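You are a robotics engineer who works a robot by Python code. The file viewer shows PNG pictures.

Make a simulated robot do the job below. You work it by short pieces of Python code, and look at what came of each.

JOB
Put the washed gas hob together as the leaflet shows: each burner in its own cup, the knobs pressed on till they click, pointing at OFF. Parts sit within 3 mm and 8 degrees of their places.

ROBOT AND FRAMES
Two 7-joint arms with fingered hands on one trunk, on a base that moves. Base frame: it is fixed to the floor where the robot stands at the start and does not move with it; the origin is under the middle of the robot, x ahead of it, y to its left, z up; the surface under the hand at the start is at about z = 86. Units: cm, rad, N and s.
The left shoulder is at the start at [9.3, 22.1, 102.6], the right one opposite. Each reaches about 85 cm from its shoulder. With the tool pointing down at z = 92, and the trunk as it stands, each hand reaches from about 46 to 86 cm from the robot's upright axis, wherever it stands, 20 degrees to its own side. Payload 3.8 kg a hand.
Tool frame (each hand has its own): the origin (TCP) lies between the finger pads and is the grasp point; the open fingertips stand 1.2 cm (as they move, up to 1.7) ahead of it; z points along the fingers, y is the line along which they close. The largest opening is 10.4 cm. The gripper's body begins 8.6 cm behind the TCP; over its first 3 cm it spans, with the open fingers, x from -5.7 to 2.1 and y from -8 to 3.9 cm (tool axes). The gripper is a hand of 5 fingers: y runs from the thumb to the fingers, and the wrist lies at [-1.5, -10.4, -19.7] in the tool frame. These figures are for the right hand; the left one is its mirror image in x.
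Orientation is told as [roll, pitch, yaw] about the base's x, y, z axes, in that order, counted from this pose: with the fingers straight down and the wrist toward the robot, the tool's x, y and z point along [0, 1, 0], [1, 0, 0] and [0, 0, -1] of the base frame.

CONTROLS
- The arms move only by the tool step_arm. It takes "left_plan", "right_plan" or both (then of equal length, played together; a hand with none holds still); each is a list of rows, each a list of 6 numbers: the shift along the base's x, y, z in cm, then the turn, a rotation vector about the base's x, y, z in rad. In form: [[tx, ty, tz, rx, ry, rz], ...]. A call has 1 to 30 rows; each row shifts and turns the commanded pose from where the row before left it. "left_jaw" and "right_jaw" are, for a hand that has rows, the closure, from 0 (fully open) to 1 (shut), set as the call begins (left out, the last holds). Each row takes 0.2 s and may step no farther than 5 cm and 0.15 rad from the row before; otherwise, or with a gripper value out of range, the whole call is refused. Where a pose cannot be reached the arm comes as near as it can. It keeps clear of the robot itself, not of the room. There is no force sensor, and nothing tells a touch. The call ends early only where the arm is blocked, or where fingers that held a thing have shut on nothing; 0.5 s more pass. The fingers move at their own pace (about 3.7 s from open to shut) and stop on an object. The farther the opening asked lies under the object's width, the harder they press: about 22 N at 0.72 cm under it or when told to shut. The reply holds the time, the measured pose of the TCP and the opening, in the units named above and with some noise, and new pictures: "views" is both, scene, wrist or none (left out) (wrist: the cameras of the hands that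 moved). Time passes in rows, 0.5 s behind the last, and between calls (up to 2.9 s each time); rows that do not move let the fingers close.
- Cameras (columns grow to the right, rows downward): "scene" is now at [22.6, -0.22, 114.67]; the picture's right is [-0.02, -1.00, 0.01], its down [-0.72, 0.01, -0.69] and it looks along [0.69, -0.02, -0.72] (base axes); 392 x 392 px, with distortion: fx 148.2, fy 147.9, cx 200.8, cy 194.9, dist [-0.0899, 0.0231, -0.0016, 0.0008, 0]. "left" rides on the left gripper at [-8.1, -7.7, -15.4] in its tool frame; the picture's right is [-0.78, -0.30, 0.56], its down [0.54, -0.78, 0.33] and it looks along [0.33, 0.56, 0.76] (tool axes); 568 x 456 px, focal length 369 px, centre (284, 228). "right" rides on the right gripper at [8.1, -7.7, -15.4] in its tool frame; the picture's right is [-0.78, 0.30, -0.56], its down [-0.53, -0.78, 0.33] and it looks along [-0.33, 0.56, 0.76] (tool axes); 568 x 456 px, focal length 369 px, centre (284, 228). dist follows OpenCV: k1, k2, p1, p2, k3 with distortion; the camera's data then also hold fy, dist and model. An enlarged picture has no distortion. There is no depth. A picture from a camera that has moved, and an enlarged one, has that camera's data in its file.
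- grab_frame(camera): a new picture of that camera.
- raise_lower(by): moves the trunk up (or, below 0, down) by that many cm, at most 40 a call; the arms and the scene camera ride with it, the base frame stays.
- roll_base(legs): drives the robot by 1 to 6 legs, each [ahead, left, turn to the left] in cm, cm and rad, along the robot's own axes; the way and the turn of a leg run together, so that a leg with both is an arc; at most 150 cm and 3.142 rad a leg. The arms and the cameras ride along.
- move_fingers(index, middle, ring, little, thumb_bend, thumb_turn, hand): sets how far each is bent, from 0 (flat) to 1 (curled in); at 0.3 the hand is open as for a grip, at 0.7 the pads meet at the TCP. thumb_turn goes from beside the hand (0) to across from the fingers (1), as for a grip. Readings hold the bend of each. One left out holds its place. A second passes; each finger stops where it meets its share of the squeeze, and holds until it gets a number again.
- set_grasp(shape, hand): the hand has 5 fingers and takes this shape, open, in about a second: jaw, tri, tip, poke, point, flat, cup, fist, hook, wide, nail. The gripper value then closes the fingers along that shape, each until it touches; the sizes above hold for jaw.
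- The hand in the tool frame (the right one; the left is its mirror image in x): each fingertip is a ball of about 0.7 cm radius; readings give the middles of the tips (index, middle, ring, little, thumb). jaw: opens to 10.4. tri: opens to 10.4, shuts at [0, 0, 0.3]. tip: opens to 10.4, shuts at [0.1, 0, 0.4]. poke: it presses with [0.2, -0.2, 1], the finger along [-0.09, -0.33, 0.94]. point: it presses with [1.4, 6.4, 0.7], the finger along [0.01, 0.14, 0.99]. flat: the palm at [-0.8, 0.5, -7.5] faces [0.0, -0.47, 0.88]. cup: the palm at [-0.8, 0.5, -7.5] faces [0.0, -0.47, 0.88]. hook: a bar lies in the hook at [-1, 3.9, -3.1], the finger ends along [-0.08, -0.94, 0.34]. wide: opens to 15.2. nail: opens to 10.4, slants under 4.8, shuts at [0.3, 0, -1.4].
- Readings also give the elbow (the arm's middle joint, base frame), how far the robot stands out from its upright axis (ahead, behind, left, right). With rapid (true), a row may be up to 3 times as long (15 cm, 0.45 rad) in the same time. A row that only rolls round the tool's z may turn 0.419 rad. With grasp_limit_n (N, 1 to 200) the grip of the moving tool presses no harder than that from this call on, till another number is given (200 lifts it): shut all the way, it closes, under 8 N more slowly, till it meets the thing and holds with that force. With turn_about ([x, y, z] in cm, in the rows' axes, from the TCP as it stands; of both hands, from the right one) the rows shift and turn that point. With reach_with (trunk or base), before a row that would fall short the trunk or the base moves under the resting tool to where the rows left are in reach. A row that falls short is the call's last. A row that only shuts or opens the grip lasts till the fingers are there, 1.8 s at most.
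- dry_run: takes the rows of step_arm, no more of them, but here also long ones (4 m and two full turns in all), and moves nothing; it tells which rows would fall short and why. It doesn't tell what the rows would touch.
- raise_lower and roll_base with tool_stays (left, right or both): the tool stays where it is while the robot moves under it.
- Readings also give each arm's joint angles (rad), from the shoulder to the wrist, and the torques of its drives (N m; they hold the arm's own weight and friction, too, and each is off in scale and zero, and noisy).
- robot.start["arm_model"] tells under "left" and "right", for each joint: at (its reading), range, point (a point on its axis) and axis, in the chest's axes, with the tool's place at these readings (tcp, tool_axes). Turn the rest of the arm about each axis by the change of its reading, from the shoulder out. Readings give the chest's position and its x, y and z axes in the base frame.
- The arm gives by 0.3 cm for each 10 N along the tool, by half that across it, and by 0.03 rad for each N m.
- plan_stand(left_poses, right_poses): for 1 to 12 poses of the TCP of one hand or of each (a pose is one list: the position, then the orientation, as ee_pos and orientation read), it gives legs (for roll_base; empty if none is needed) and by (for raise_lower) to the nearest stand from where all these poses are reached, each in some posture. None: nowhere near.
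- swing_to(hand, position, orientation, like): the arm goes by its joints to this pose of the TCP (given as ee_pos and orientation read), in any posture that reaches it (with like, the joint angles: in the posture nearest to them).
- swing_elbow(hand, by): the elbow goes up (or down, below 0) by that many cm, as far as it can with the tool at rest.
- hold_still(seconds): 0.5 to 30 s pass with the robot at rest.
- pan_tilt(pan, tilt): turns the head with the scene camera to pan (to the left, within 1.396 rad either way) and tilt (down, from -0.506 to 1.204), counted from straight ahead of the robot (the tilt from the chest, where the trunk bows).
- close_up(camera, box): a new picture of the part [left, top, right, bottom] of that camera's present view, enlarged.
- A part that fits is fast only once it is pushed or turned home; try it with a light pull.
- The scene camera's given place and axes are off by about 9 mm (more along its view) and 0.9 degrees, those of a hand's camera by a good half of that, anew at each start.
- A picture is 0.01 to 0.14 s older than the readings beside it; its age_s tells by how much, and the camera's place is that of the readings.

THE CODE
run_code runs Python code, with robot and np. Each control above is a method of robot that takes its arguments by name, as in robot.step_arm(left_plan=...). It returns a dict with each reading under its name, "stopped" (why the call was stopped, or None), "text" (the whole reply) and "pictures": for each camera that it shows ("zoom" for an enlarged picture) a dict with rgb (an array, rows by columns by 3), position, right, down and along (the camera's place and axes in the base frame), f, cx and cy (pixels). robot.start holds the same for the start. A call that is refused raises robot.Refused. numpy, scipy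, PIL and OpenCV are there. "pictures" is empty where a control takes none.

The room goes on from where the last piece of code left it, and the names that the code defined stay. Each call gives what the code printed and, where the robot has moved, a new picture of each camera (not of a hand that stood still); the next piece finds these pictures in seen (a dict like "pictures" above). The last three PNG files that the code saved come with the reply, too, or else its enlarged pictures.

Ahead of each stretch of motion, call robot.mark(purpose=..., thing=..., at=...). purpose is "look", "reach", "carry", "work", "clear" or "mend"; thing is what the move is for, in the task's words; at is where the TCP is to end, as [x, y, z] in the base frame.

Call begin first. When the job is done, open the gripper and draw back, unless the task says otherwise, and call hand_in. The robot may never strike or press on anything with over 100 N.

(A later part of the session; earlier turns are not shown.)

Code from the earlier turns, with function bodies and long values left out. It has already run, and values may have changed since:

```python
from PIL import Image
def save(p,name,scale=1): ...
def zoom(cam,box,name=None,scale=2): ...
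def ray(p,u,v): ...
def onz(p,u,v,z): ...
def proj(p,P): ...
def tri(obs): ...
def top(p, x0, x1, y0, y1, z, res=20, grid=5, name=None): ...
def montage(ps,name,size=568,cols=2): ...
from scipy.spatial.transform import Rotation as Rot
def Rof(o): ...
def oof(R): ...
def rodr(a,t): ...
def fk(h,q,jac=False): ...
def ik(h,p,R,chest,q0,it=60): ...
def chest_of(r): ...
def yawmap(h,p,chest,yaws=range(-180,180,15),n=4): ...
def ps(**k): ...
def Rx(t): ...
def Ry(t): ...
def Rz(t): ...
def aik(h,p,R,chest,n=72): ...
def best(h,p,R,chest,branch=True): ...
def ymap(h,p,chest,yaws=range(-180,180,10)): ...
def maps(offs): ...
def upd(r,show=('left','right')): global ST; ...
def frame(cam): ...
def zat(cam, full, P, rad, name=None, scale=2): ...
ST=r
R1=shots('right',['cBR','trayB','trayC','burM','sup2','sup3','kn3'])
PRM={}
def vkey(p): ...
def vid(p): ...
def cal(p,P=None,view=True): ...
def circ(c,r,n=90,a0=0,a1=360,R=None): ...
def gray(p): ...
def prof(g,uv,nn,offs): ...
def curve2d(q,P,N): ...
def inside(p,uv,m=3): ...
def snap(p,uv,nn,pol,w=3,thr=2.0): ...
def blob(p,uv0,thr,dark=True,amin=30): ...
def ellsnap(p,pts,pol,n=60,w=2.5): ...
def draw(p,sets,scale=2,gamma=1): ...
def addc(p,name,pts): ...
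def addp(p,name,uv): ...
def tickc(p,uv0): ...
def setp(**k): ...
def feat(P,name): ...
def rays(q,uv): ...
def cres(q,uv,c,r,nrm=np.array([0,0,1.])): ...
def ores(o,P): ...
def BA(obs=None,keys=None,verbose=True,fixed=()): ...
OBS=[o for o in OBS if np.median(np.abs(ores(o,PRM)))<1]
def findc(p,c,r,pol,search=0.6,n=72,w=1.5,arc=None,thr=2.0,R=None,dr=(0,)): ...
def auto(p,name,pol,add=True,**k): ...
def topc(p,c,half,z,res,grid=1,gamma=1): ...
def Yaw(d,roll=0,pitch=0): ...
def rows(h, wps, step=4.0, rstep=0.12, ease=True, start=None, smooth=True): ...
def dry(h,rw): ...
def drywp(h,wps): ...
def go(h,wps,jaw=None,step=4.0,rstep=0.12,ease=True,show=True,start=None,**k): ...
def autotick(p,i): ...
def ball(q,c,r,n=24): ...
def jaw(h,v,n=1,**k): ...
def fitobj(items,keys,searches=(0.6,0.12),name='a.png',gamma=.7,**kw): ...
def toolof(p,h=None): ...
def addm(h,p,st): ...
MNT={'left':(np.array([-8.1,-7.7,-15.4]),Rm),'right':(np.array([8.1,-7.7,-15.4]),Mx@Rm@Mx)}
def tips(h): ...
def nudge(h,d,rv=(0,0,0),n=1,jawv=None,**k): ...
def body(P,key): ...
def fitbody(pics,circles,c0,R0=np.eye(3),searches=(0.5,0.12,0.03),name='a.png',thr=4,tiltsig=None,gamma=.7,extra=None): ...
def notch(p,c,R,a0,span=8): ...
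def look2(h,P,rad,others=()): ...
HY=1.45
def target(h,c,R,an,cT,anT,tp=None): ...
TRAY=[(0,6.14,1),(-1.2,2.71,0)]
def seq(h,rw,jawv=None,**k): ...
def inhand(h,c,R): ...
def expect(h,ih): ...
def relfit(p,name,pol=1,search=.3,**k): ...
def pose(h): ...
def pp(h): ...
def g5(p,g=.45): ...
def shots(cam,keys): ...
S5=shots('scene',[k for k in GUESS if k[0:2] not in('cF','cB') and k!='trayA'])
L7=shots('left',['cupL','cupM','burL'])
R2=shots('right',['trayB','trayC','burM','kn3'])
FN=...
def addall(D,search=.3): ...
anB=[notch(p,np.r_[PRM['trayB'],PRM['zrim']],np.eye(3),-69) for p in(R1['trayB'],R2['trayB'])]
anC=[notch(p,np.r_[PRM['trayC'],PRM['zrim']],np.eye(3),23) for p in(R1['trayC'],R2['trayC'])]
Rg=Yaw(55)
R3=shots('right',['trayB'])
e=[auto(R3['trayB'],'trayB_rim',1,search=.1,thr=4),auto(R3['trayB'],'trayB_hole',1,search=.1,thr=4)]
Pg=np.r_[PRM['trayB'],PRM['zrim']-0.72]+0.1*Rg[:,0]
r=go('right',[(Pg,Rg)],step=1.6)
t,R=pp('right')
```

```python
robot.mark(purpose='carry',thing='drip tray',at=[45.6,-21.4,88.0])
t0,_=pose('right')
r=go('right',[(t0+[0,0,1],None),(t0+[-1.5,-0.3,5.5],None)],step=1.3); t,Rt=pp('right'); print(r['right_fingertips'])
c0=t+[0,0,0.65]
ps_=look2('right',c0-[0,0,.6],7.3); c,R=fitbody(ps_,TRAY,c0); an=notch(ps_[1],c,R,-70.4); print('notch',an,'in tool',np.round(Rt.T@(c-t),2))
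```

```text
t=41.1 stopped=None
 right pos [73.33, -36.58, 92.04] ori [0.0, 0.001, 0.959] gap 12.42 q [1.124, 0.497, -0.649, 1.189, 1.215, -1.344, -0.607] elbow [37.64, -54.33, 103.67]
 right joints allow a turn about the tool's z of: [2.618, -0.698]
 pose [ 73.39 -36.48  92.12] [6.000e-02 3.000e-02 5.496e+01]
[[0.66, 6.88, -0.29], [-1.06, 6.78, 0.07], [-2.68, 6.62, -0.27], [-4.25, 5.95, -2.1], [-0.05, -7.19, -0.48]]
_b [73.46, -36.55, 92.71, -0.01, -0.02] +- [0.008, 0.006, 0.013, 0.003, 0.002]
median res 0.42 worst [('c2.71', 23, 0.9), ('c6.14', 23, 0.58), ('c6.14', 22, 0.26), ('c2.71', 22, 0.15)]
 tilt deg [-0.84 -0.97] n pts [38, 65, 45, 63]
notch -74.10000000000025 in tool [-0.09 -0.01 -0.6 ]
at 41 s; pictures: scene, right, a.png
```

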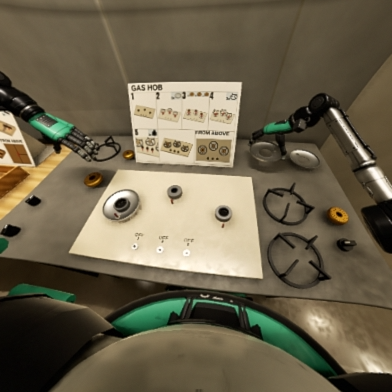

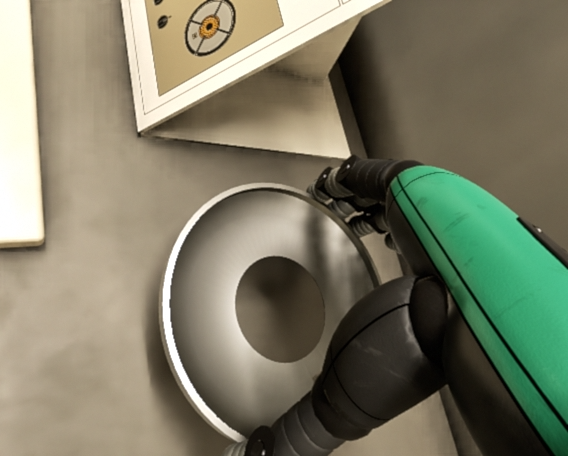

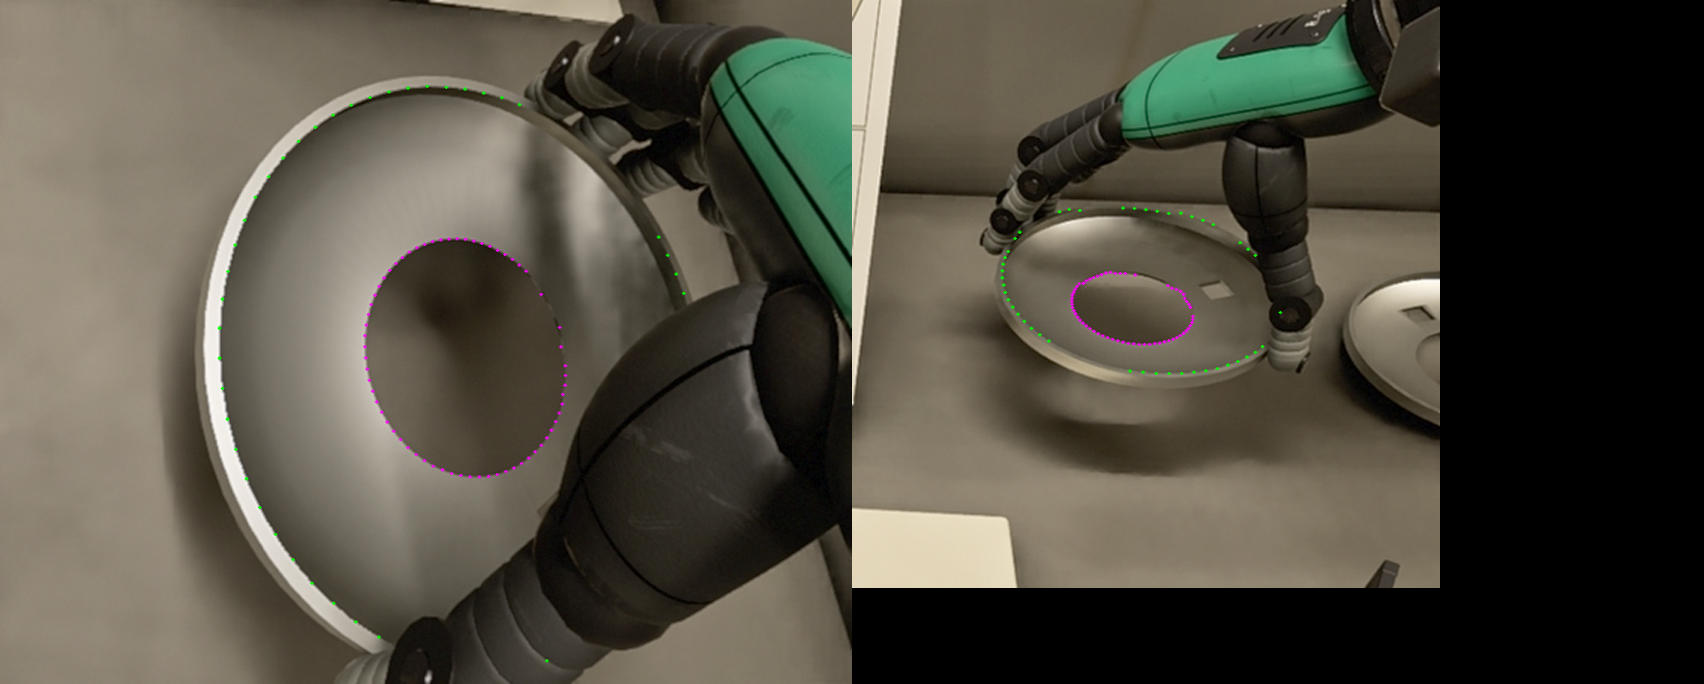

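```python
ih=inhand('right',c,R)
tT,RT=target('right',c,R,-71,np.r_[PRM['cupR'],91.45],180+HY); print(tT,np.degrees(oof(RT)))
r=go('right',[([61,-35,95.3],Yaw(15)),(tT+[0,0,1.5],RT),(tT,RT)],step=3,rstep=.11); pp('right')
def viewfix(cam,keys,extra=()):
    D=shots(cam,keys); addall(D,search=.3)
    for p,n,k in extra:
        if p['cam']==cam: auto(p,n,1,**k)
    return D
c0,R0_=expect('right',ih)
ps_=look2('right',c0-[0,0,.6],7.3); c,R=fitbody(ps_,TRAY,c0,extra=circ(*feat(PRM,'cupR_in'))[0]); print('notch',notch(ps_[1],c,R,181.5),c[:2]-PRM['cupR'])
```

```text
[ 45.76682752 -21.31995174  90.85630356] [  1.33712978  -0.10297137 -52.59027686]
t=45.4 stopped=None
 right pos [45.49, -21.3, 90.8] ori [0.019, -0.003, -0.914] gap 12.31 q [1.733, 0.234, -1.775, 2.068, 1.243, -1.976, 2.728] elbow [43.17, -45.92, 117.03]
 right joints allow a turn about the tool's z of: [0.349, -2.094]
 pose [ 45.54 -21.25  90.87] [  1.01  -0.21 -52.5 ]
_b [45.45, -21.25, 91.23, -0.06, 0.04] +- [0.007, 0.008, 0.018, 0.003, 0.003]
median res 0.6599999999999999 worst [('c2.71', 25, 1.11), ('c6.14', 25, 0.7), ('c6.14', 24, 0.62), ('c2.71', 24, 0.4)]
 tilt deg [-3.38  2.35] n pts [38, 71, 19, 35]
notch 184.2999999999994 [-0.22332074  0.12791102]
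at 45 s; pictures: scene, right, a.png
```

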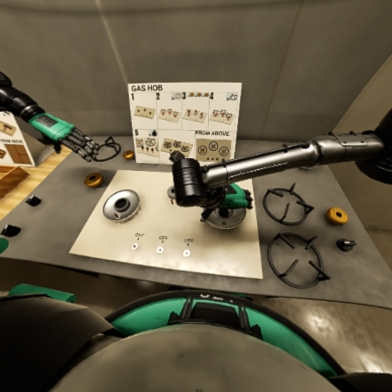

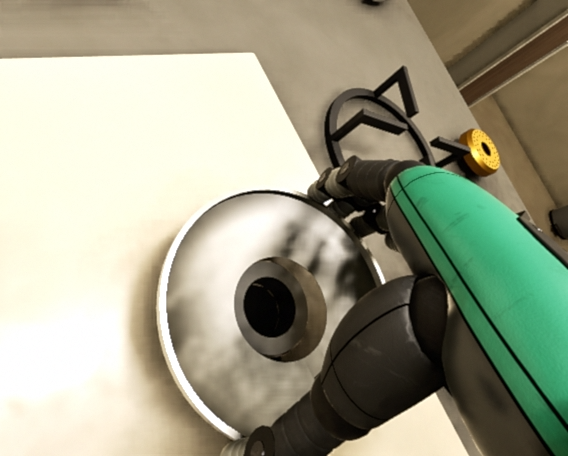

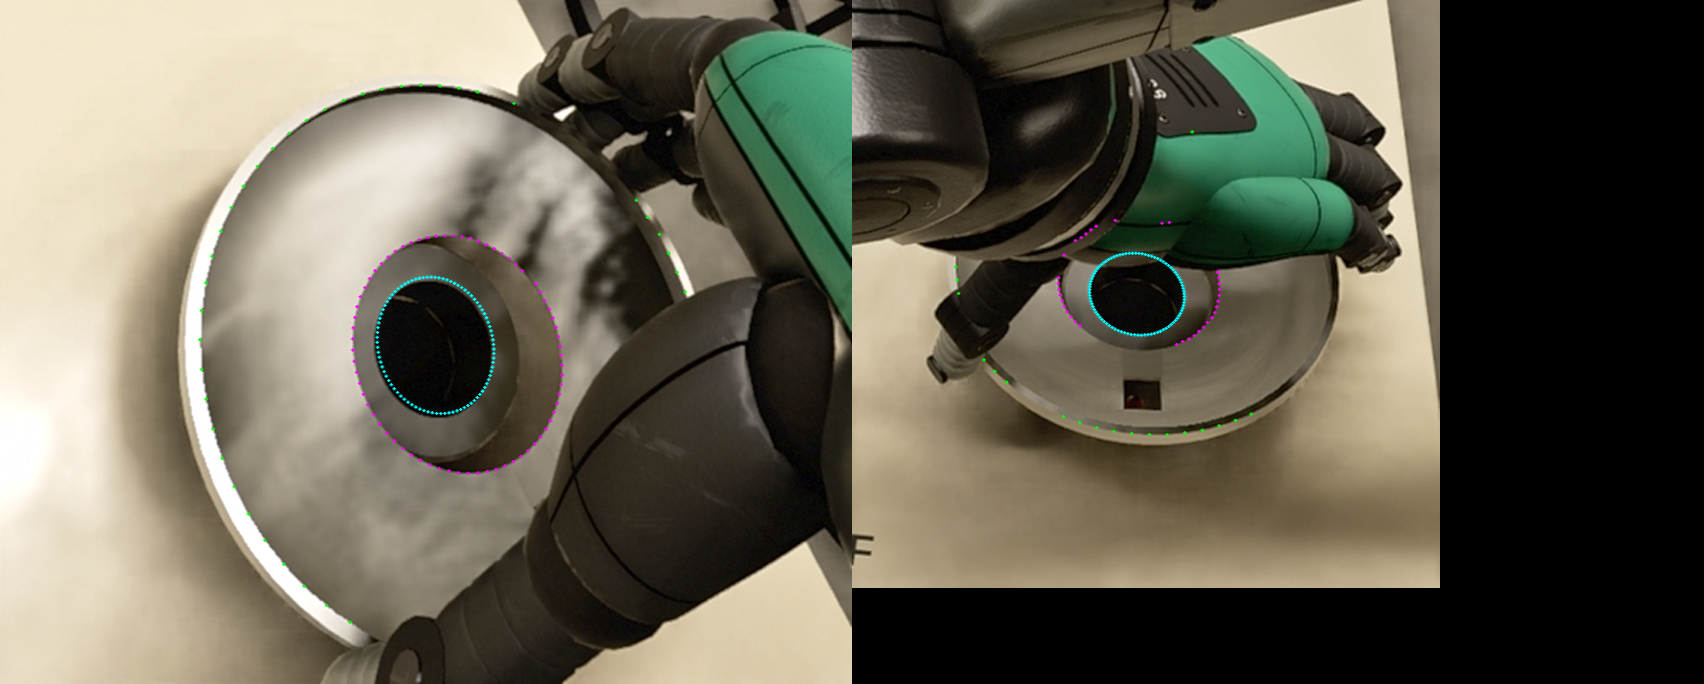

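```python
Ds=viewfix('scene',['sp1','sp3','burM','cupL']); Dr=viewfix('right',['burM'])
for p in ps_: auto(p,'cupR_in',1,search=.2,thr=5)
BA(verbose=['right_t','right_r','cupR','zhob','v%d'%vid(ps_[0]),'v%d'%vid(ps_[1])])
c,R=fitbody(ps_,TRAY,c,R,searches=(.15,.05,.02)); an=notch(ps_[1],c,R,181.5); print('notch',an,c[:2]-PRM['cupR'],(c-1.3*R[:,2])[:2]-PRM['cupR'])
T=tips('right'); print(np.round((T-c)@R,2))
```

```text
right_t [0.03, -0.31, 0.33] +- [0.114, 0.096, 0.132]
right_r [-0.0039, -0.0107, -0.0045] +- [0.001, 0.001, 0.001]
zhob [87.29] +- [0.184]
cupR [45.71, -21.34] +- [0.054, 0.047]
v25 [-0.0169, -0.0074, 0.0069, -0.0, 0.0003, -0.0] +- 
v24 [0.0216, -0.0288, 0.0454, -0.0001, -0.0015, -0.0004] +- 
median res 0.09 worst [('trayA2_rim', 3, 0.22), ('trayA_rim', 7, 0.2), ('tick3', 0, 0.18), ('cupR_in', 7, 0.17), ('burM_h', 24, 0.17), ('cupL_in', 2, 0.16), ('tick3', 18, 0.16), ('trayB_hole', 3, 0.15)]
_b [45.5, -21.25, 91.37, -0.05, 0.02] +- [0.007, 0.009, 0.016, 0.003, 0.003]
median res 0.81 worst [('c6.14', 24, 1.07), ('c2.71', 25, 0.88), ('c2.71', 24, 0.74), ('c6.14', 25, 0.59)]
 tilt deg [-2.79  1.06] n pts [26, 72, 20, 44]
notch 183.8999999999994 [-0.2084859   0.09340396] [-0.23256888  0.03004553]
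[[ 4.75 -5.05 -0.33]
 [ 3.33 -6.   -0.79]
 [ 1.83 -6.81 -0.53]
 [ 0.23 -7.39  1.2 ]
 [-4.16  5.59  0.19]]
at 45 s; pictures: a.png
```

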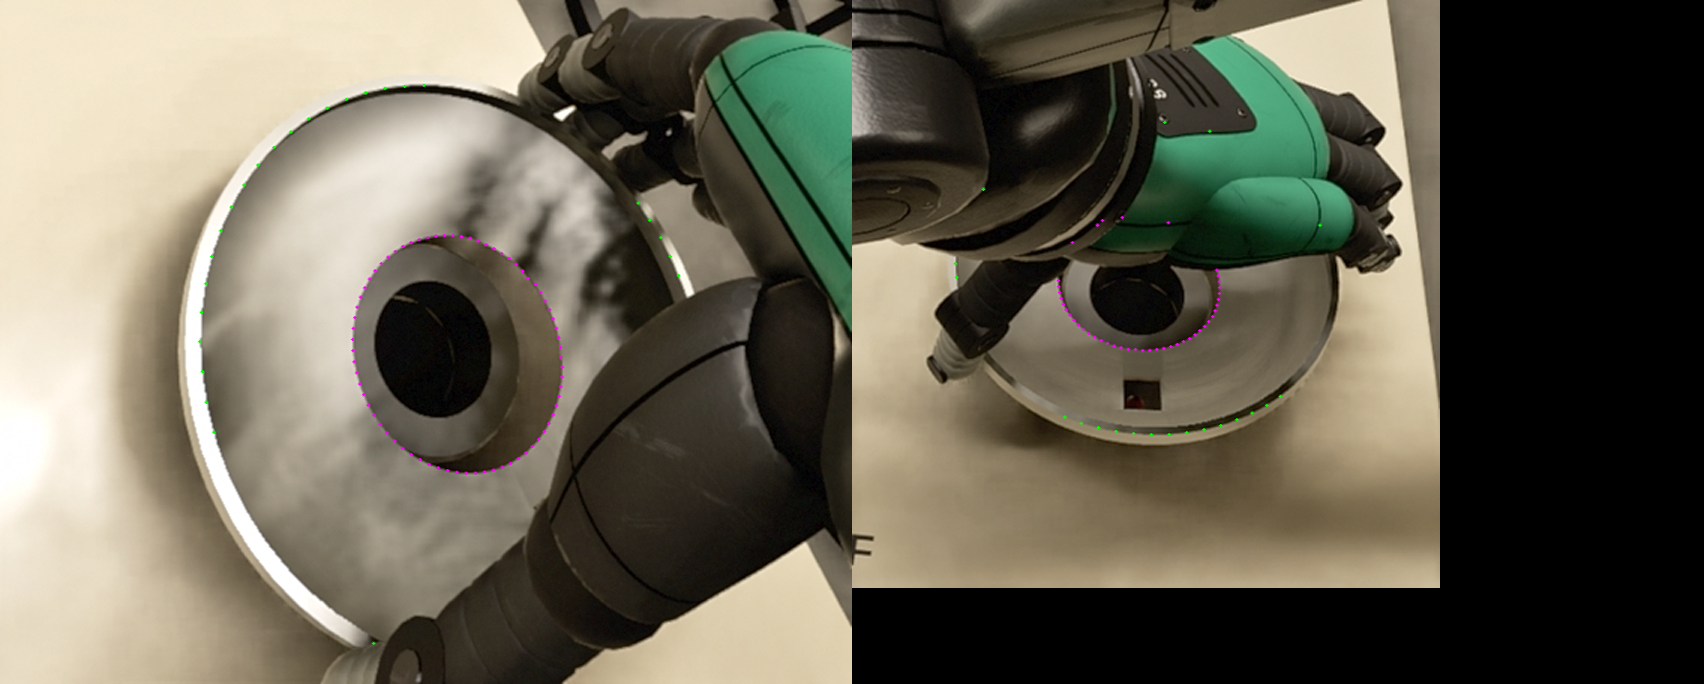

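```python
c1,R1_=fitbody(ps_[:1],TRAY,c,R,searches=(.15,.05,.02),name=None); print((c1-1.3*R1_[:,2])[:2]-PRM['cupR'],(c1-1.3*R1_[:,2])[2])
c2,R2_=fitbody(ps_,[(0,6.14,0),(-1.2,2.71,0)],c1,R1_,searches=(.05,.02,.02),name=None); print((c2-1.3*R2_[:,2])[:2]-PRM['cupR'],(c2-1.3*R2_[:,2])[2]); an=notch(ps_[1],c2,R2_,181.5); print(an)
c,R=c2,R2_; ih=inhand('right',c,R)
tT,RT=target('right',c,R,an,np.r_[PRM['cupR'],PRM['zcup'][0]+1.55],180+HY); print(tT,np.degrees(oof(RT)))
r=go('right',[(tT,RT)],step=.4,rstep=.03,ease=False); pp('right')
c0,R0_=expect('right',ih)
def measure(h,c0,R0_,circles,rad,cup,dz=-.6,others=(),name='a.png',searches=(.25,.1,.03),cupthr=5):
    ps=look2(h,c0+[0,0,dz],rad,others)
    for p in ps: auto(p,cup+'_in',1,search=.2,thr=cupthr)
    ks=list({'v%d'%vid(p) for p in ps})
    for k in ks: PRM.setdefault(k,np.zeros(6))
    BA([o for o in OBS if 'v%d'%vid(o['p']) in ks],ks,verbose=False)
    c,R=fitbody(ps,circles,c0,R0_,searches=searches,extra=circ(*feat(PRM,cup+'_in'))[0],name=name); return ps,c,R
ps_,c,R=measure('right',c0,R0_,TRAY,7.3,'cupR'); an=notch(ps_[1],c,R,181.5); print(an,c-c0,(c-1.3*R[:,2])[:2]-PRM['cupR'])
```

```text
_b [45.57, -21.28, 91.38, -0.04, 0.07] +- [0.007, 0.011, 0.024, 0.004, 0.004]
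median res 0.125 worst [('c6.14', 24, 0.16), ('c2.71', 24, 0.09)]
 tilt deg [-2.31  3.91] n pts [37, 70]
[-0.22802774  0.01113221] 90.08128334692806
_b [45.57, -21.27, 91.4, -0.04, 0.07] +- [0.005, 0.006, 0.012, 0.002, 0.002]
median res 0.175 worst [('c6.14', 24, 0.2), ('c2.71', 25, 0.18), ('c6.14', 25, 0.17), ('c2.71', 24, 0.12)]
_b [45.57, -21.27, 91.4, -0.04, 0.07] +- [0.005, 0.006, 0.012, 0.002, 0.002]
median res 0.185 worst [('c6.14', 24, 0.2), ('c2.71', 25, 0.19), ('c6.14', 25, 0.18), ('c2.71', 24, 0.12)]
 tilt deg [-2.16  3.86] n pts [44, 70, 37, 49]
[-0.22767602  0.02666587] 90.10311111189525
183.49999999999943
[ 45.71543504 -21.30789155  90.09690169] [  5.38546583  -0.85136867 -54.59472666]
t=46.5 stopped=None
 right pos [45.87, -21.27, 90.07] ori [0.095, -0.013, -0.952] gap 12.41 q [1.805, 0.218, -1.861, 2.096, 1.246, -1.89, 2.841] elbow [43.08, -45.52, 118.92]
 right joints allow a turn about the tool's z of: [0.175, -2.269]
 pose [ 45.88 -21.3   90.13] [  5.4   -0.77 -54.54]
_b [45.74, -21.3, 90.74, -0.03, 0.04] +- [0.006, 0.007, 0.016, 0.003, 0.003]
median res 0.275 worst [('c6.14', 27, 0.43), ('c2.71', 26, 0.29), ('c6.14', 26, 0.26), ('c2.71', 27, 0.26)]
 tilt deg [-1.61  2.26] n pts [41, 72, 12, 35]
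182.1999999999995 [-0.13764545  0.03364432  0.09047915] [-0.0194075   0.00259022]
at 46 s; pictures: scene, right, a.png
```

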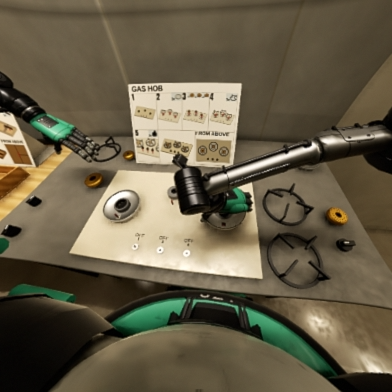

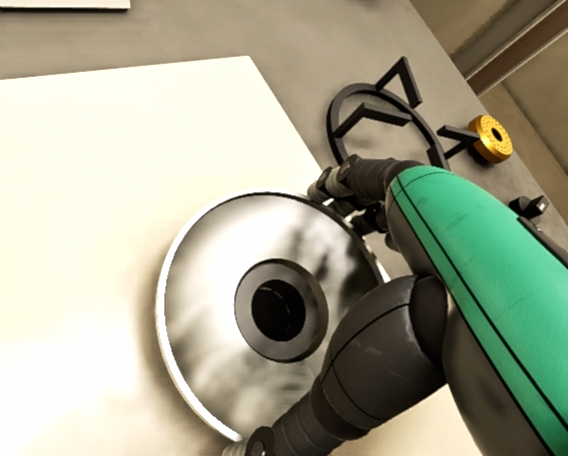

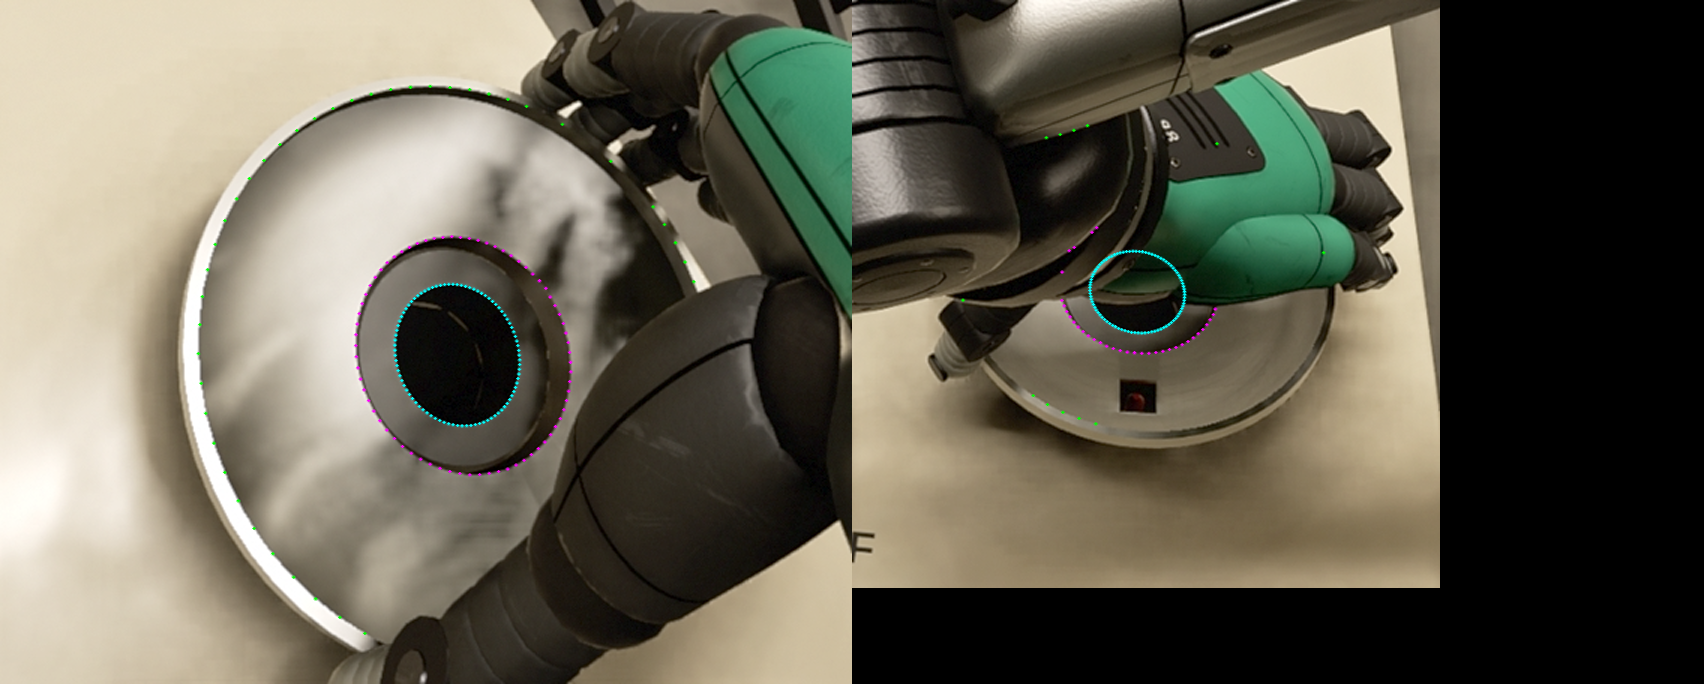

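```python
TRAY=[(0,6.14,0),(-1.2,2.71,0)]
ih=inhand('right',c,R); T=tips('right'); dz=max(PRM['zhob'][0]+1.42-c[2],PRM['zhob'][0]+.7-T[:,2].min()); print(dz,np.round(T[:,2],2))
seq('right',[[0,0,dz*f] for f in(.15,.2,.25,.25,.15)])
c0,R0_=expect('right',ih)
ps_,c,R=measure('right',c0,R0_,TRAY,7.3,'cupR'); print(c-c0,(c-1.3*R[:,2])[:2]-PRM['cupR'])
```

```text
-2.028952522654407 [90.57 90.15 90.2  91.9  90.55]
t=48.1 stopped=None
 right pos [45.86, -21.31, 88.22] ori [0.095, -0.012, -0.95] gap 12.31 q [1.772, 0.209, -1.899, 2.079, 1.203, -1.866, 2.85] elbow [43.24, -45.26, 117.69]
 right joints allow a turn about the tool's z of: [0.175, -2.269]
 pose [ 45.86 -21.34  88.19] [  5.41  -0.69 -54.43]
_b [45.9, -21.66, 88.12, -0.06, -0.01] +- [0.008, 0.008, 0.017, 0.003, 0.003]
median res 0.515 worst [('c6.14', 28, 0.62), ('c6.14', 27, 0.53), ('c2.71', 27, 0.5), ('c2.71', 28, 0.33)]
 tilt deg [-3.53 -0.52] n pts [31, 30, 35, 17]
[ 0.18042623 -0.32115993 -0.68250581] [ 0.20182763 -0.3974427 ]
at 48 s; pictures: scene, right, a.png
```

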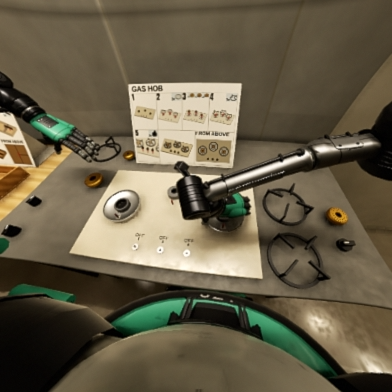

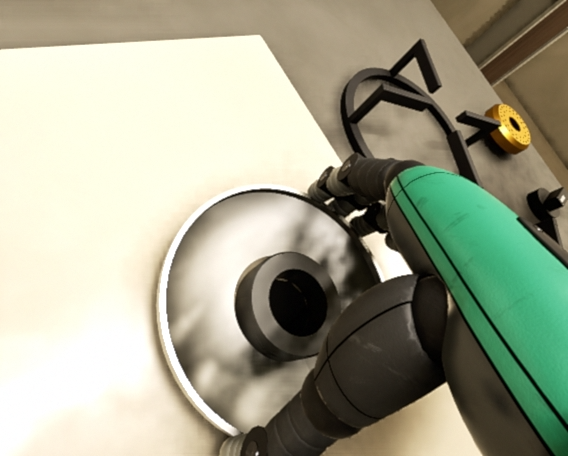

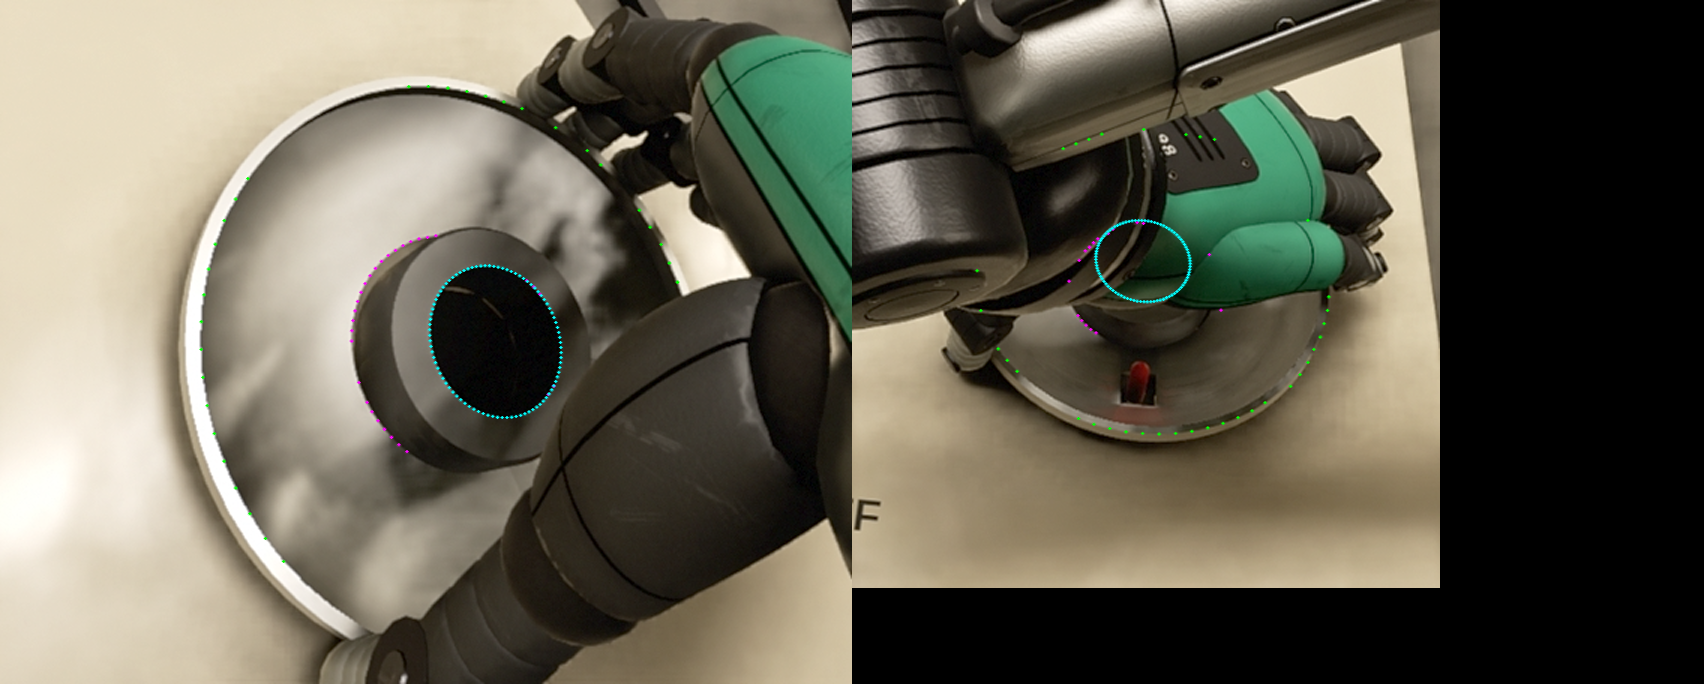

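```python
OBS[:]=[o for o in OBS if not(o['p']['cam']=='scene' and o['name']=='cupR_in' and vid(o['p'])>=25)]
robot.mark(purpose='clear',thing='drip tray',at=[45.8,-21.3,93])
nudge('right',[0,0,0],n=3,jawv=0.06)
t,Rt=pose('right')
Rg=Yaw(-60)@Rx(np.radians(-1.2)); print('thumb dz',(Rg@[0,-7,0])[2])
Pg=np.r_[PRM['trayC'],PRM['zrim']-0.76]+0.1*Rg[:,0]
robot.mark(purpose='reach',thing='drip tray',at=Pg.round(1).tolist())
wp=[(t+[0,0,5],None),([54,-30,95.5],Rg),(Pg+[-2,2,7],Rg),(Pg+[0,0,3.5],Rg)]
drywp('right',wp+[(Pg,Rg),(Pg+[0,0,8],Rg),([62,-35,96],Yaw(20)),([52.2,-4.2,93],Yaw(98)),([52.2,-4.2,88],None)])
r=go('right',wp); pp('right')
f=frame('scene'); f['cam']='scene'; Ds=viewfix('scene',['sp1','sp3','burM','cupL','cupR','cupM']); p=zat('scene',cal(f),np.r_[PRM['cupR'],88],7)
R4=shots('right',['trayC']); auto(R4['trayC'],'trayC_rim',1,search=.3,thr=4);auto(R4['trayC'],'trayC_hole',1,search=.3,thr=4)
BA(verbose=['zrim','right_t','right_r','trayC','v%d'%vid(R4['trayC'])])
c,R=fitbody([p],[(0,6.14,1)],np.r_[PRM['cupR'],88.6],searches=(.2,.05,.02)); print(c[:2]-PRM['cupR'],notch(p,c,R,181.5))
anC=notch(R4['trayC'],np.r_[PRM['trayC'],PRM['zrim']],np.eye(3),23); print(anC)
```

```text
t=49.7 stopped=None
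 right pos [45.91, -21.33, 88.22] ori [0.093, -0.014, -0.95] gap 14.21 q [1.772, 0.209, -1.899, 2.077, 1.203, -1.866, 2.85] elbow [43.24, -45.26, 117.69]
 right joints allow a turn about the tool's z of: [0.175, -2.269]
 pose [ 45.92 -21.35  88.19] [  5.34  -0.8  -54.44]
thumb dz -0.1465969391834987
9 rows: every row is in reach
t=53.3 stopped=None
 right pos [77.66, -55.26, 90.06] ori [0.003, -0.018, -1.043] gap 14.21 q [1.796, 0.569, -2.019, 0.997, 1.169, -1.253, 1.625] elbow [40.16, -55.59, 117.67]
 right joints allow a turn about the tool's z of: [0.524, -1.92]
 pose [ 77.63 -55.22  90.16] [  0.19  -1.1  -59.78]
right_t [0.02, -0.32, 0.31] +- [0.1, 0.082, 0.129]
right_r [-0.0042, -0.0104, -0.0044] +- [0.001, 0.001, 0.001]
trayC [77.54, -55.42] +- [0.058, 0.056]
zrim [87.48] +- [0.174]
v29 [-0.0371, -0.0346, 0.0131, 0.0002, -0.0003, -0.0001] +- 
median res 0.09 worst [('tick3', 0, 0.22), ('trayA2_rim', 3, 0.22), ('trayA_rim', 7, 0.2), ('tick3', 27, 0.18), ('burM_h', 24, 0.17), ('trayB_hole', 3, 0.16), ('cupL_in', 3, 0.16), ('burM_h', 20, 0.16)]
_b [45.84, -21.44, 88.68, -0.0, 0.0] +- [0.048, 0.013, 0.087, 0.006, 0.006]
median res 0.07 worst [('c6.14', 27, 0.07)]
 tilt deg [-0.02  0.13] n pts [72]
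[ 0.13887506 -0.09660008] 181.39999999999955
23.89999999999997
at 53 s; pictures: scene, right, a.png
```

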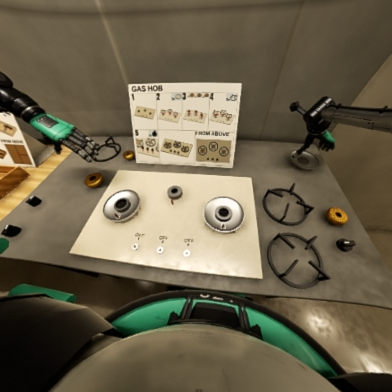

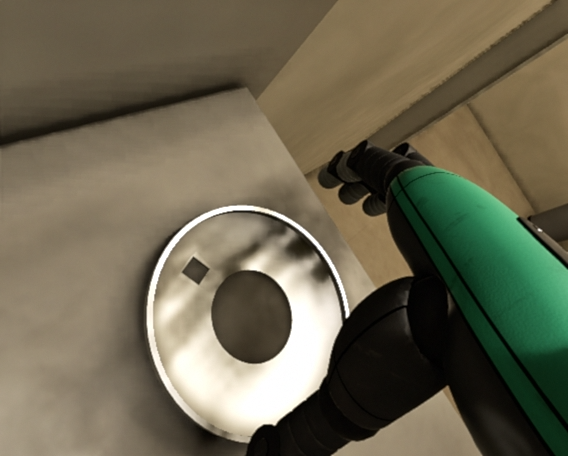

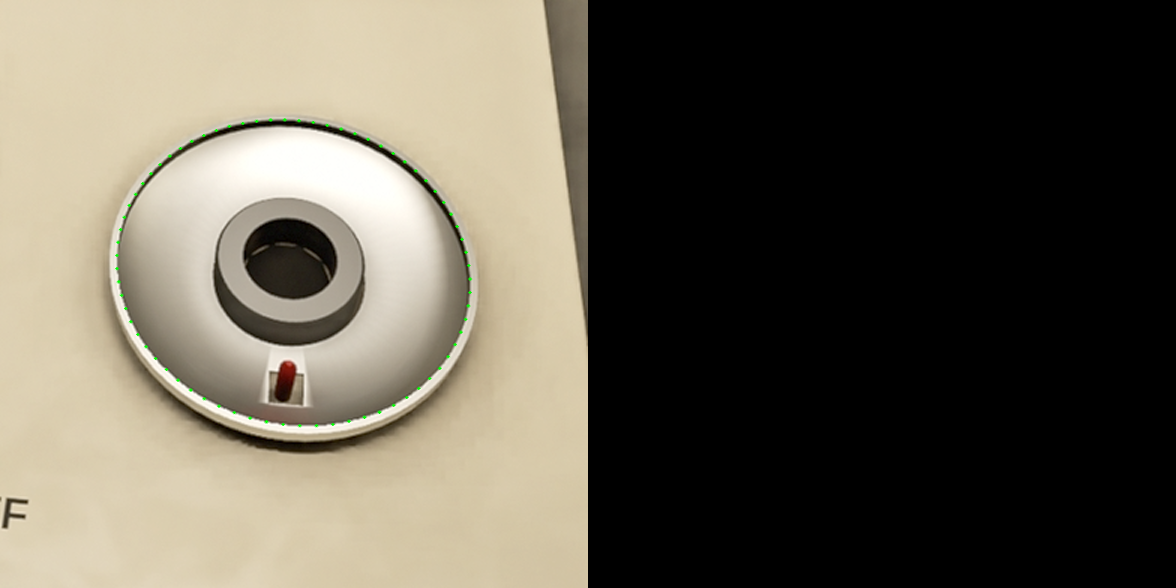

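```python
Pg=np.r_[PRM['trayC'],PRM['zrim']-0.78]+0.1*Rg[:,0]
r=go('right',[(Pg,Rg)],step=1.6); t,R=pp('right'); print(Pg-t)
if np.linalg.norm(Pg-t)<.4:
    d=(Pg-t)*.7
    seq('right',[d]+[[0]*3]*6,jawv=0.21,grasp_limit_n=7)
    print(ST['right_fingertips']); T=tips('right'); print(np.round(T,2),np.round(np.linalg.norm(T[:,:2]-PRM['trayC'],axis=1),2))
```

```text
t=54.4 stopped=None
 right pos [77.55, -55.59, 86.39] ori [0.003, -0.019, -1.054] gap 14.21 q [1.751, 0.539, -2.07, 0.953, 1.183, -1.19, 1.663] elbow [40.85, -54.89, 116.45]
 right joints allow a turn about the tool's z of: [0.349, -1.745]
 pose [ 77.56 -55.6   86.48] [  0.15  -1.15 -60.42]
[0.07337251 0.22447876 0.22963567]
t=57.0 stopped=None
 right pos [77.61, -55.36, 86.81] ori [0.006, -0.025, -1.055] gap 12.6 q [1.752, 0.534, -2.066, 0.949, 1.18, -1.196, 1.663] elbow [40.61, -54.43, 116.61]
 right joints allow a turn about the tool's z of: [0.349, -1.745]
 pose [ 77.6  -55.34  86.81] [  0.29  -1.47 -60.46]
[[0.61, 7.05, -0.49], [-1.12, 7.08, -0.28], [-2.77, 6.78, -0.34], [-4.24, 6.21, -2.34], [-0.02, -6.78, -0.29]]
[[ 81.59 -61.16  87.48]
 [ 80.11 -62.05  87.27]
 [ 78.52 -62.6   87.31]
 [ 76.93 -62.79  89.29]
 [ 74.23 -49.45  86.93]] [7.03 7.1  7.24 7.39 6.83]
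at 57 s; pictures: scene, right
```

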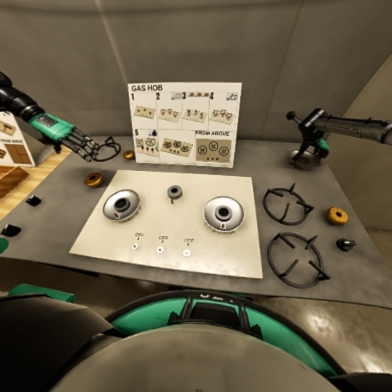

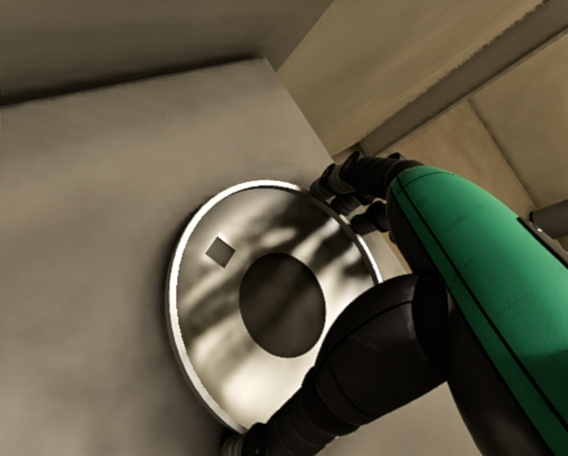

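```python
def rel_tips(h,p,c,R):
    # fingertips in the body's frame, by way of the hand camera alone
    q=cal(p); Rc=np.array([q['right'],q['down'],q['along']]).T; Rn=Rc@Rot.from_rotvec(PRM[h+'_r']).as_matrix().T; pos=q['position']-Rn@PRM[h+'_t']
    Rt=Rn@MNT[h][1].T; t=pos-Rt@MNT[h][0]; T=t+np.array(ST[h+'_fingertips'])@Rt.T; L=(T-c)@R
    print(' tips r',np.round(np.hypot(L[:,0],L[:,1]),2),'z',np.round(L[:,2],2),'body in tool',np.round(Rt.T@(c-t),2)); return t,Rt
TRAY=[(0,6.14,1),(-1.2,2.71,0)]
c0=np.r_[PRM['trayC'],PRM['zrim']]
ps_=look2('right',c0-[0,0,.6],7.3); c,R=fitbody(ps_[:1],TRAY,c0,searches=(.3,.1,.03)); rel_tips('right',ps_[0],c,R); print(notch(ps_[0],c,R,24))
```

```text
_b [77.53, -55.61, 87.36, -0.0, -0.0] +- [0.006, 0.014, 0.024, 0.003, 0.004]
median res 0.14 worst [('c2.71', 30, 0.15), ('c6.14', 30, 0.13)]
 tilt deg [-0.12 -0.14] n pts [34, 72]
 tips r [6.86 6.92 7.04 7.19 7.01] z [ 0.11 -0.11 -0.06  1.92 -0.41] body in tool [-0.18  0.23 -0.54]
23.900000000000112
at 57 s; pictures: a.png
```

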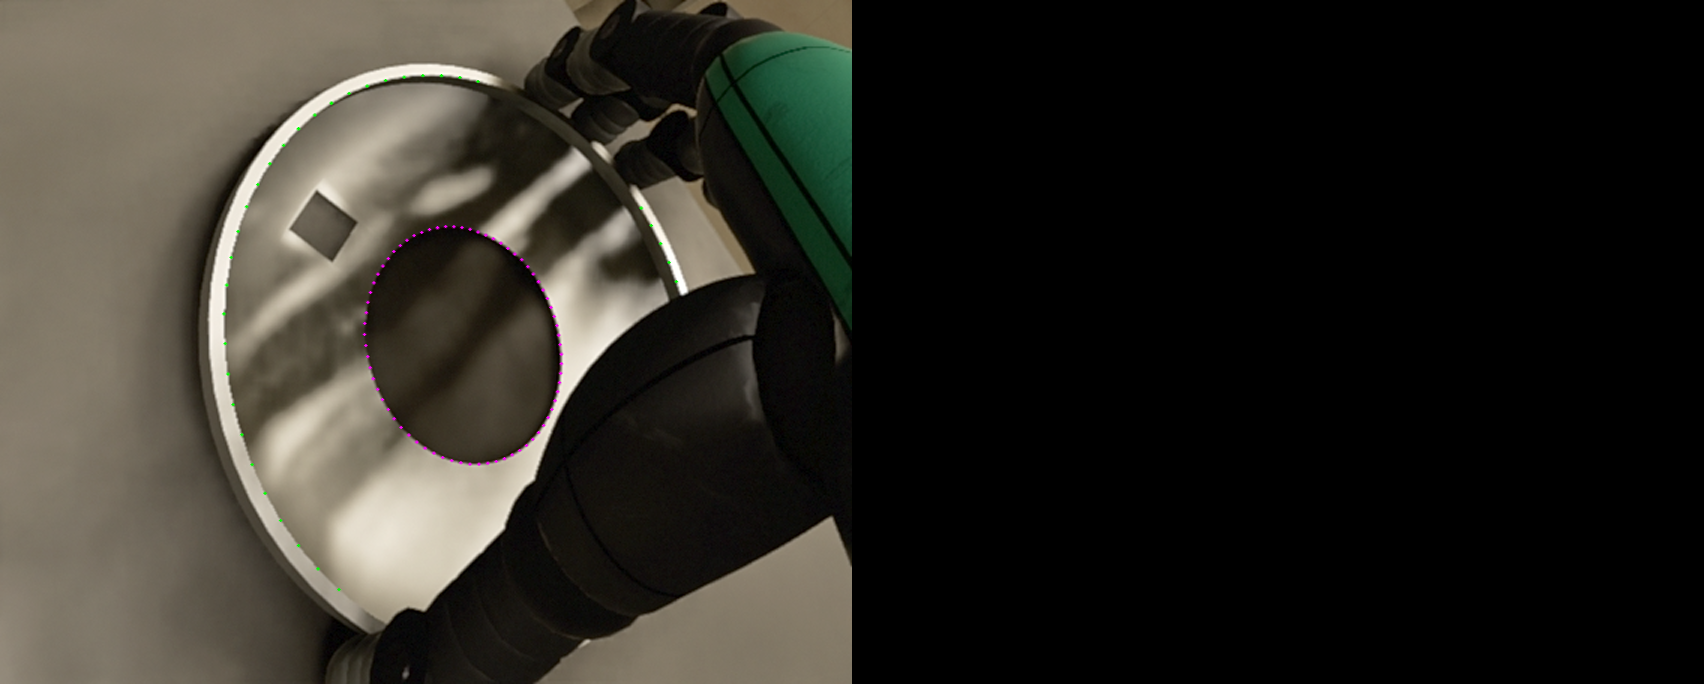

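```python
robot.mark(purpose='mend',thing='drip tray',at=[77.6,-55.5,86.6])
t,Rt=pose('right'); rv=Rot.from_matrix(Yaw(-60.4)@Rx(np.radians(-0.3))@Rt.T).as_rotvec()
d=0.2*Rt[:,1]+[0,0,-0.22]
seq('right',[[0]*3,[0]*3,np.r_[d,rv]],jawv=0.145)
ps_=look2('right',c0-[0,0,.6],7.3); c,R=fitbody(ps_[:1],TRAY,c,searches=(.3,.1,.03),name=None); rel_tips('right',ps_[0],c,R)
seq('right',[[0]*3]*2,jawv=0.21,grasp_limit_n=7)
ps_=look2('right',c0-[0,0,.6],7.3); c,R=fitbody(ps_[:1],TRAY,c,searches=(.3,.1,.03)); rel_tips('right',ps_[0],c,R)
```

```text
t=58.7 stopped=None
 right pos [77.74, -55.76, 86.53] ori [-0.002, -0.008, -1.053] gap 12.93 q [1.742, 0.529, -2.058, 0.922, 1.197, -1.19, 1.634] elbow [40.77, -54.5, 116.43]
 right joints allow a turn about the tool's z of: [0.349, -1.745]
 pose [ 77.74 -55.63  86.55] [ -0.11  -0.45 -60.39]
_b [77.7, -55.73, 87.39, -0.0, -0.0] +- [0.007, 0.014, 0.024, 0.003, 0.004]
median res 0.13 worst [('c2.71', 31, 0.16), ('c6.14', 31, 0.1)]
 tilt deg [-0.02 -0.04] n pts [33, 72]
 tips r [7.05 7.15 7.24 7.63 7.25] z [-0.13 -0.39 -0.27  1.75 -0.41] body in tool [-0.14  0.18 -0.83]
t=60.0 stopped=None
 right pos [77.71, -55.78, 86.58] ori [-0.002, -0.008, -1.054] gap 12.58 q [1.742, 0.531, -2.058, 0.925, 1.197, -1.19, 1.635] elbow [40.58, -54.64, 116.16]
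 right joints allow a turn about the tool's z of: [0.349, -1.745]
 pose [ 77.71 -55.65  86.59] [ -0.1   -0.49 -60.42]
_b [77.75, -55.71, 87.4, -0.0, -0.0] +- [0.007, 0.012, 0.022, 0.003, 0.004]
median res 0.13 worst [('c2.71', 31, 0.15), ('c6.14', 31, 0.11)]
 tilt deg [-0.05 -0.1 ] n pts [36, 72]
 tips r [6.98 6.86 7.03 7.41 6.99] z [-0.2  -0.48 -0.45  1.54 -0.45] body in tool [-0.05  0.19 -0.79]
at 60 s; pictures: scene, a.png
```

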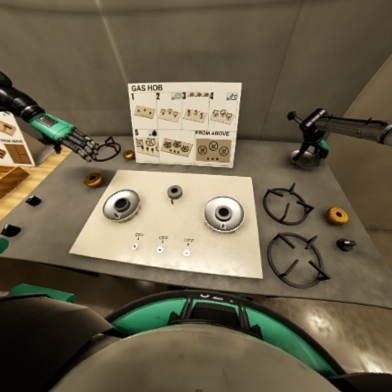

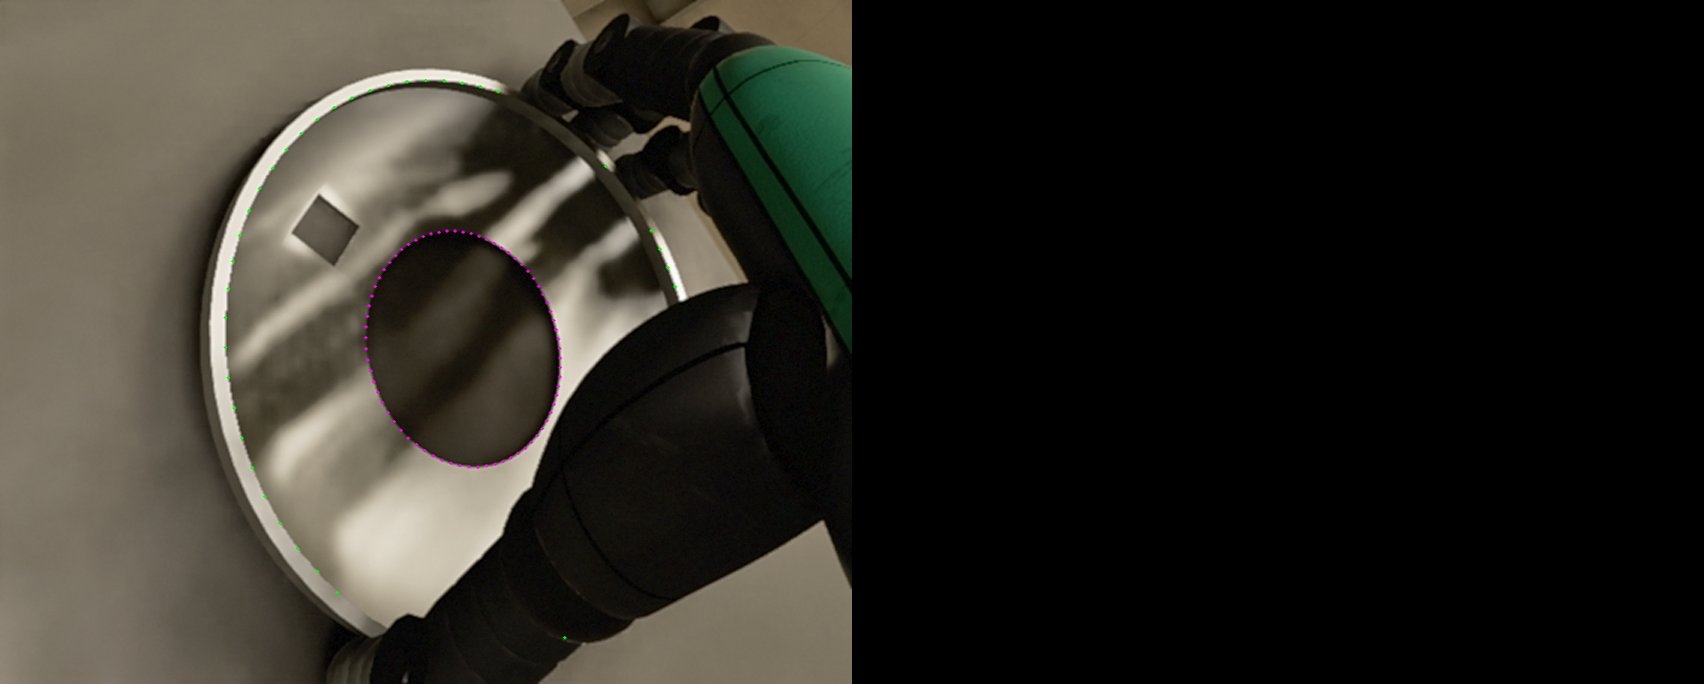

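```python
robot.mark(purpose='carry',thing='drip tray',at=[52.2,-4.2,88.0])
ih=inhand('right',c,R); t0,_=pose('right')
r=go('right',[(t0+[0,0,1],None),(t0+[-1.2,1.2,5.5],None)],step=1.4); t,Rt=pp('right')
c0,R0_=expect('right',ih)
ps_=look2('right',c0-[0,0,.6],7.3); c,R=fitbody(ps_[:1],TRAY,c0,R0_,searches=(.3,.1,.03),name=None); tp=rel_tips('right',ps_[0],c,R); an=notch(ps_[0],c,R,24); print(an)
if np.linalg.norm(c-c0)<.4 and R[2,2]>.997:
    ih=(tp[1].T@(c-tp[0]),tp[1].T@R)
    tT,RT=target('right',c,R,an,np.r_[PRM['cupM'],91.45],180+HY,tp); print(tT,np.degrees(oof(RT)))
    r=go('right',[([65,-43,95],Yaw(-12)),([54.5,-27,95],Yaw(40)),(tT+[0,0,1.5],RT),(tT,RT)],step=3,rstep=.115); pp('right')
    c0,R0_=expect('right',ih)
    Dr=viewfix('right',['cupL','sp1','sp2']); Ds=viewfix('scene',['cupL','sp1','sp3'])
    ps_,c,R=measure('right',c0,R0_,TRAY,7.3,'cupM',others=('left',)); an=notch(ps_[0],c,R,181.5); print(an,c-c0,(c-1.3*R[:,2])[:2]-PRM['cupM']); rel_tips('right',ps_[0],c,R)
```

```text
t=61.6 stopped=None
 right pos [76.4, -54.34, 91.95] ori [-0.005, 0.003, -1.053] gap 12.52 q [1.852, 0.599, -2.019, 1.08, 1.196, -1.314, 1.639] elbow [39.77, -56.49, 119.13]
 right joints allow a turn about the tool's z of: [0.524, -1.92]
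 pose [ 76.44 -54.29  92.02] [ -0.25   0.1  -60.3 ]
_b [76.52, -54.41, 92.87, -0.0, 0.04] +- [0.007, 0.013, 0.023, 0.003, 0.004]
median res 0.155 worst [('c6.14', 32, 0.16), ('c2.71', 32, 0.15)]
 tilt deg [-0.22  2.51] n pts [35, 70]
 tips r [6.99 6.88 7.01 7.45 6.96] z [-0.23 -0.44 -0.5   1.45 -0.51] body in tool [-0.05  0.17 -0.78]
24.300000000000118
[52.17658926 -4.32769742 90.66639926] [ 2.08045207 -1.03179888 96.8702038 ]
t=67.3 stopped=None
 right pos [52.16, -4.49, 90.85] ori [0.041, -0.021, 1.687] gap 12.53 q [1.676, 0.204, -1.723, 1.477, 1.948, -0.838, -0.576] elbow [43.44, -44.89, 115.47]
 right joints allow a turn about the tool's z of: [2.793, -1.222]
 pose [52.24 -4.37 90.89] [ 2.21 -1.24 96.71]
_b [52.27, -4.17, 91.64, 0.0, 0.01] +- [0.004, 0.004, 0.005, 0.001, 0.001]
median res 0.47 worst [('c2.71', 34, 0.77), ('c2.71', 27, 0.53), ('c6.14', 34, 0.48), ('c2.71', 33, 0.46), ('c6.14', 27, 0.44), ('c6.14', 33, 0.2)]
 tilt deg [0.24 0.74] n pts [35, 69, 36, 72, 48, 28]
181.19999999999956 [-0.04197663  0.03347073 -0.03485082] [ 0.01211054 -0.00171756]
 tips r [7.02 6.97 6.92 7.3  7.06] z [-0.12 -0.5  -0.46  1.59 -0.43] body in tool [-0.05  0.16 -0.72]
at 67 s; pictures: scene, right, a.png
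```

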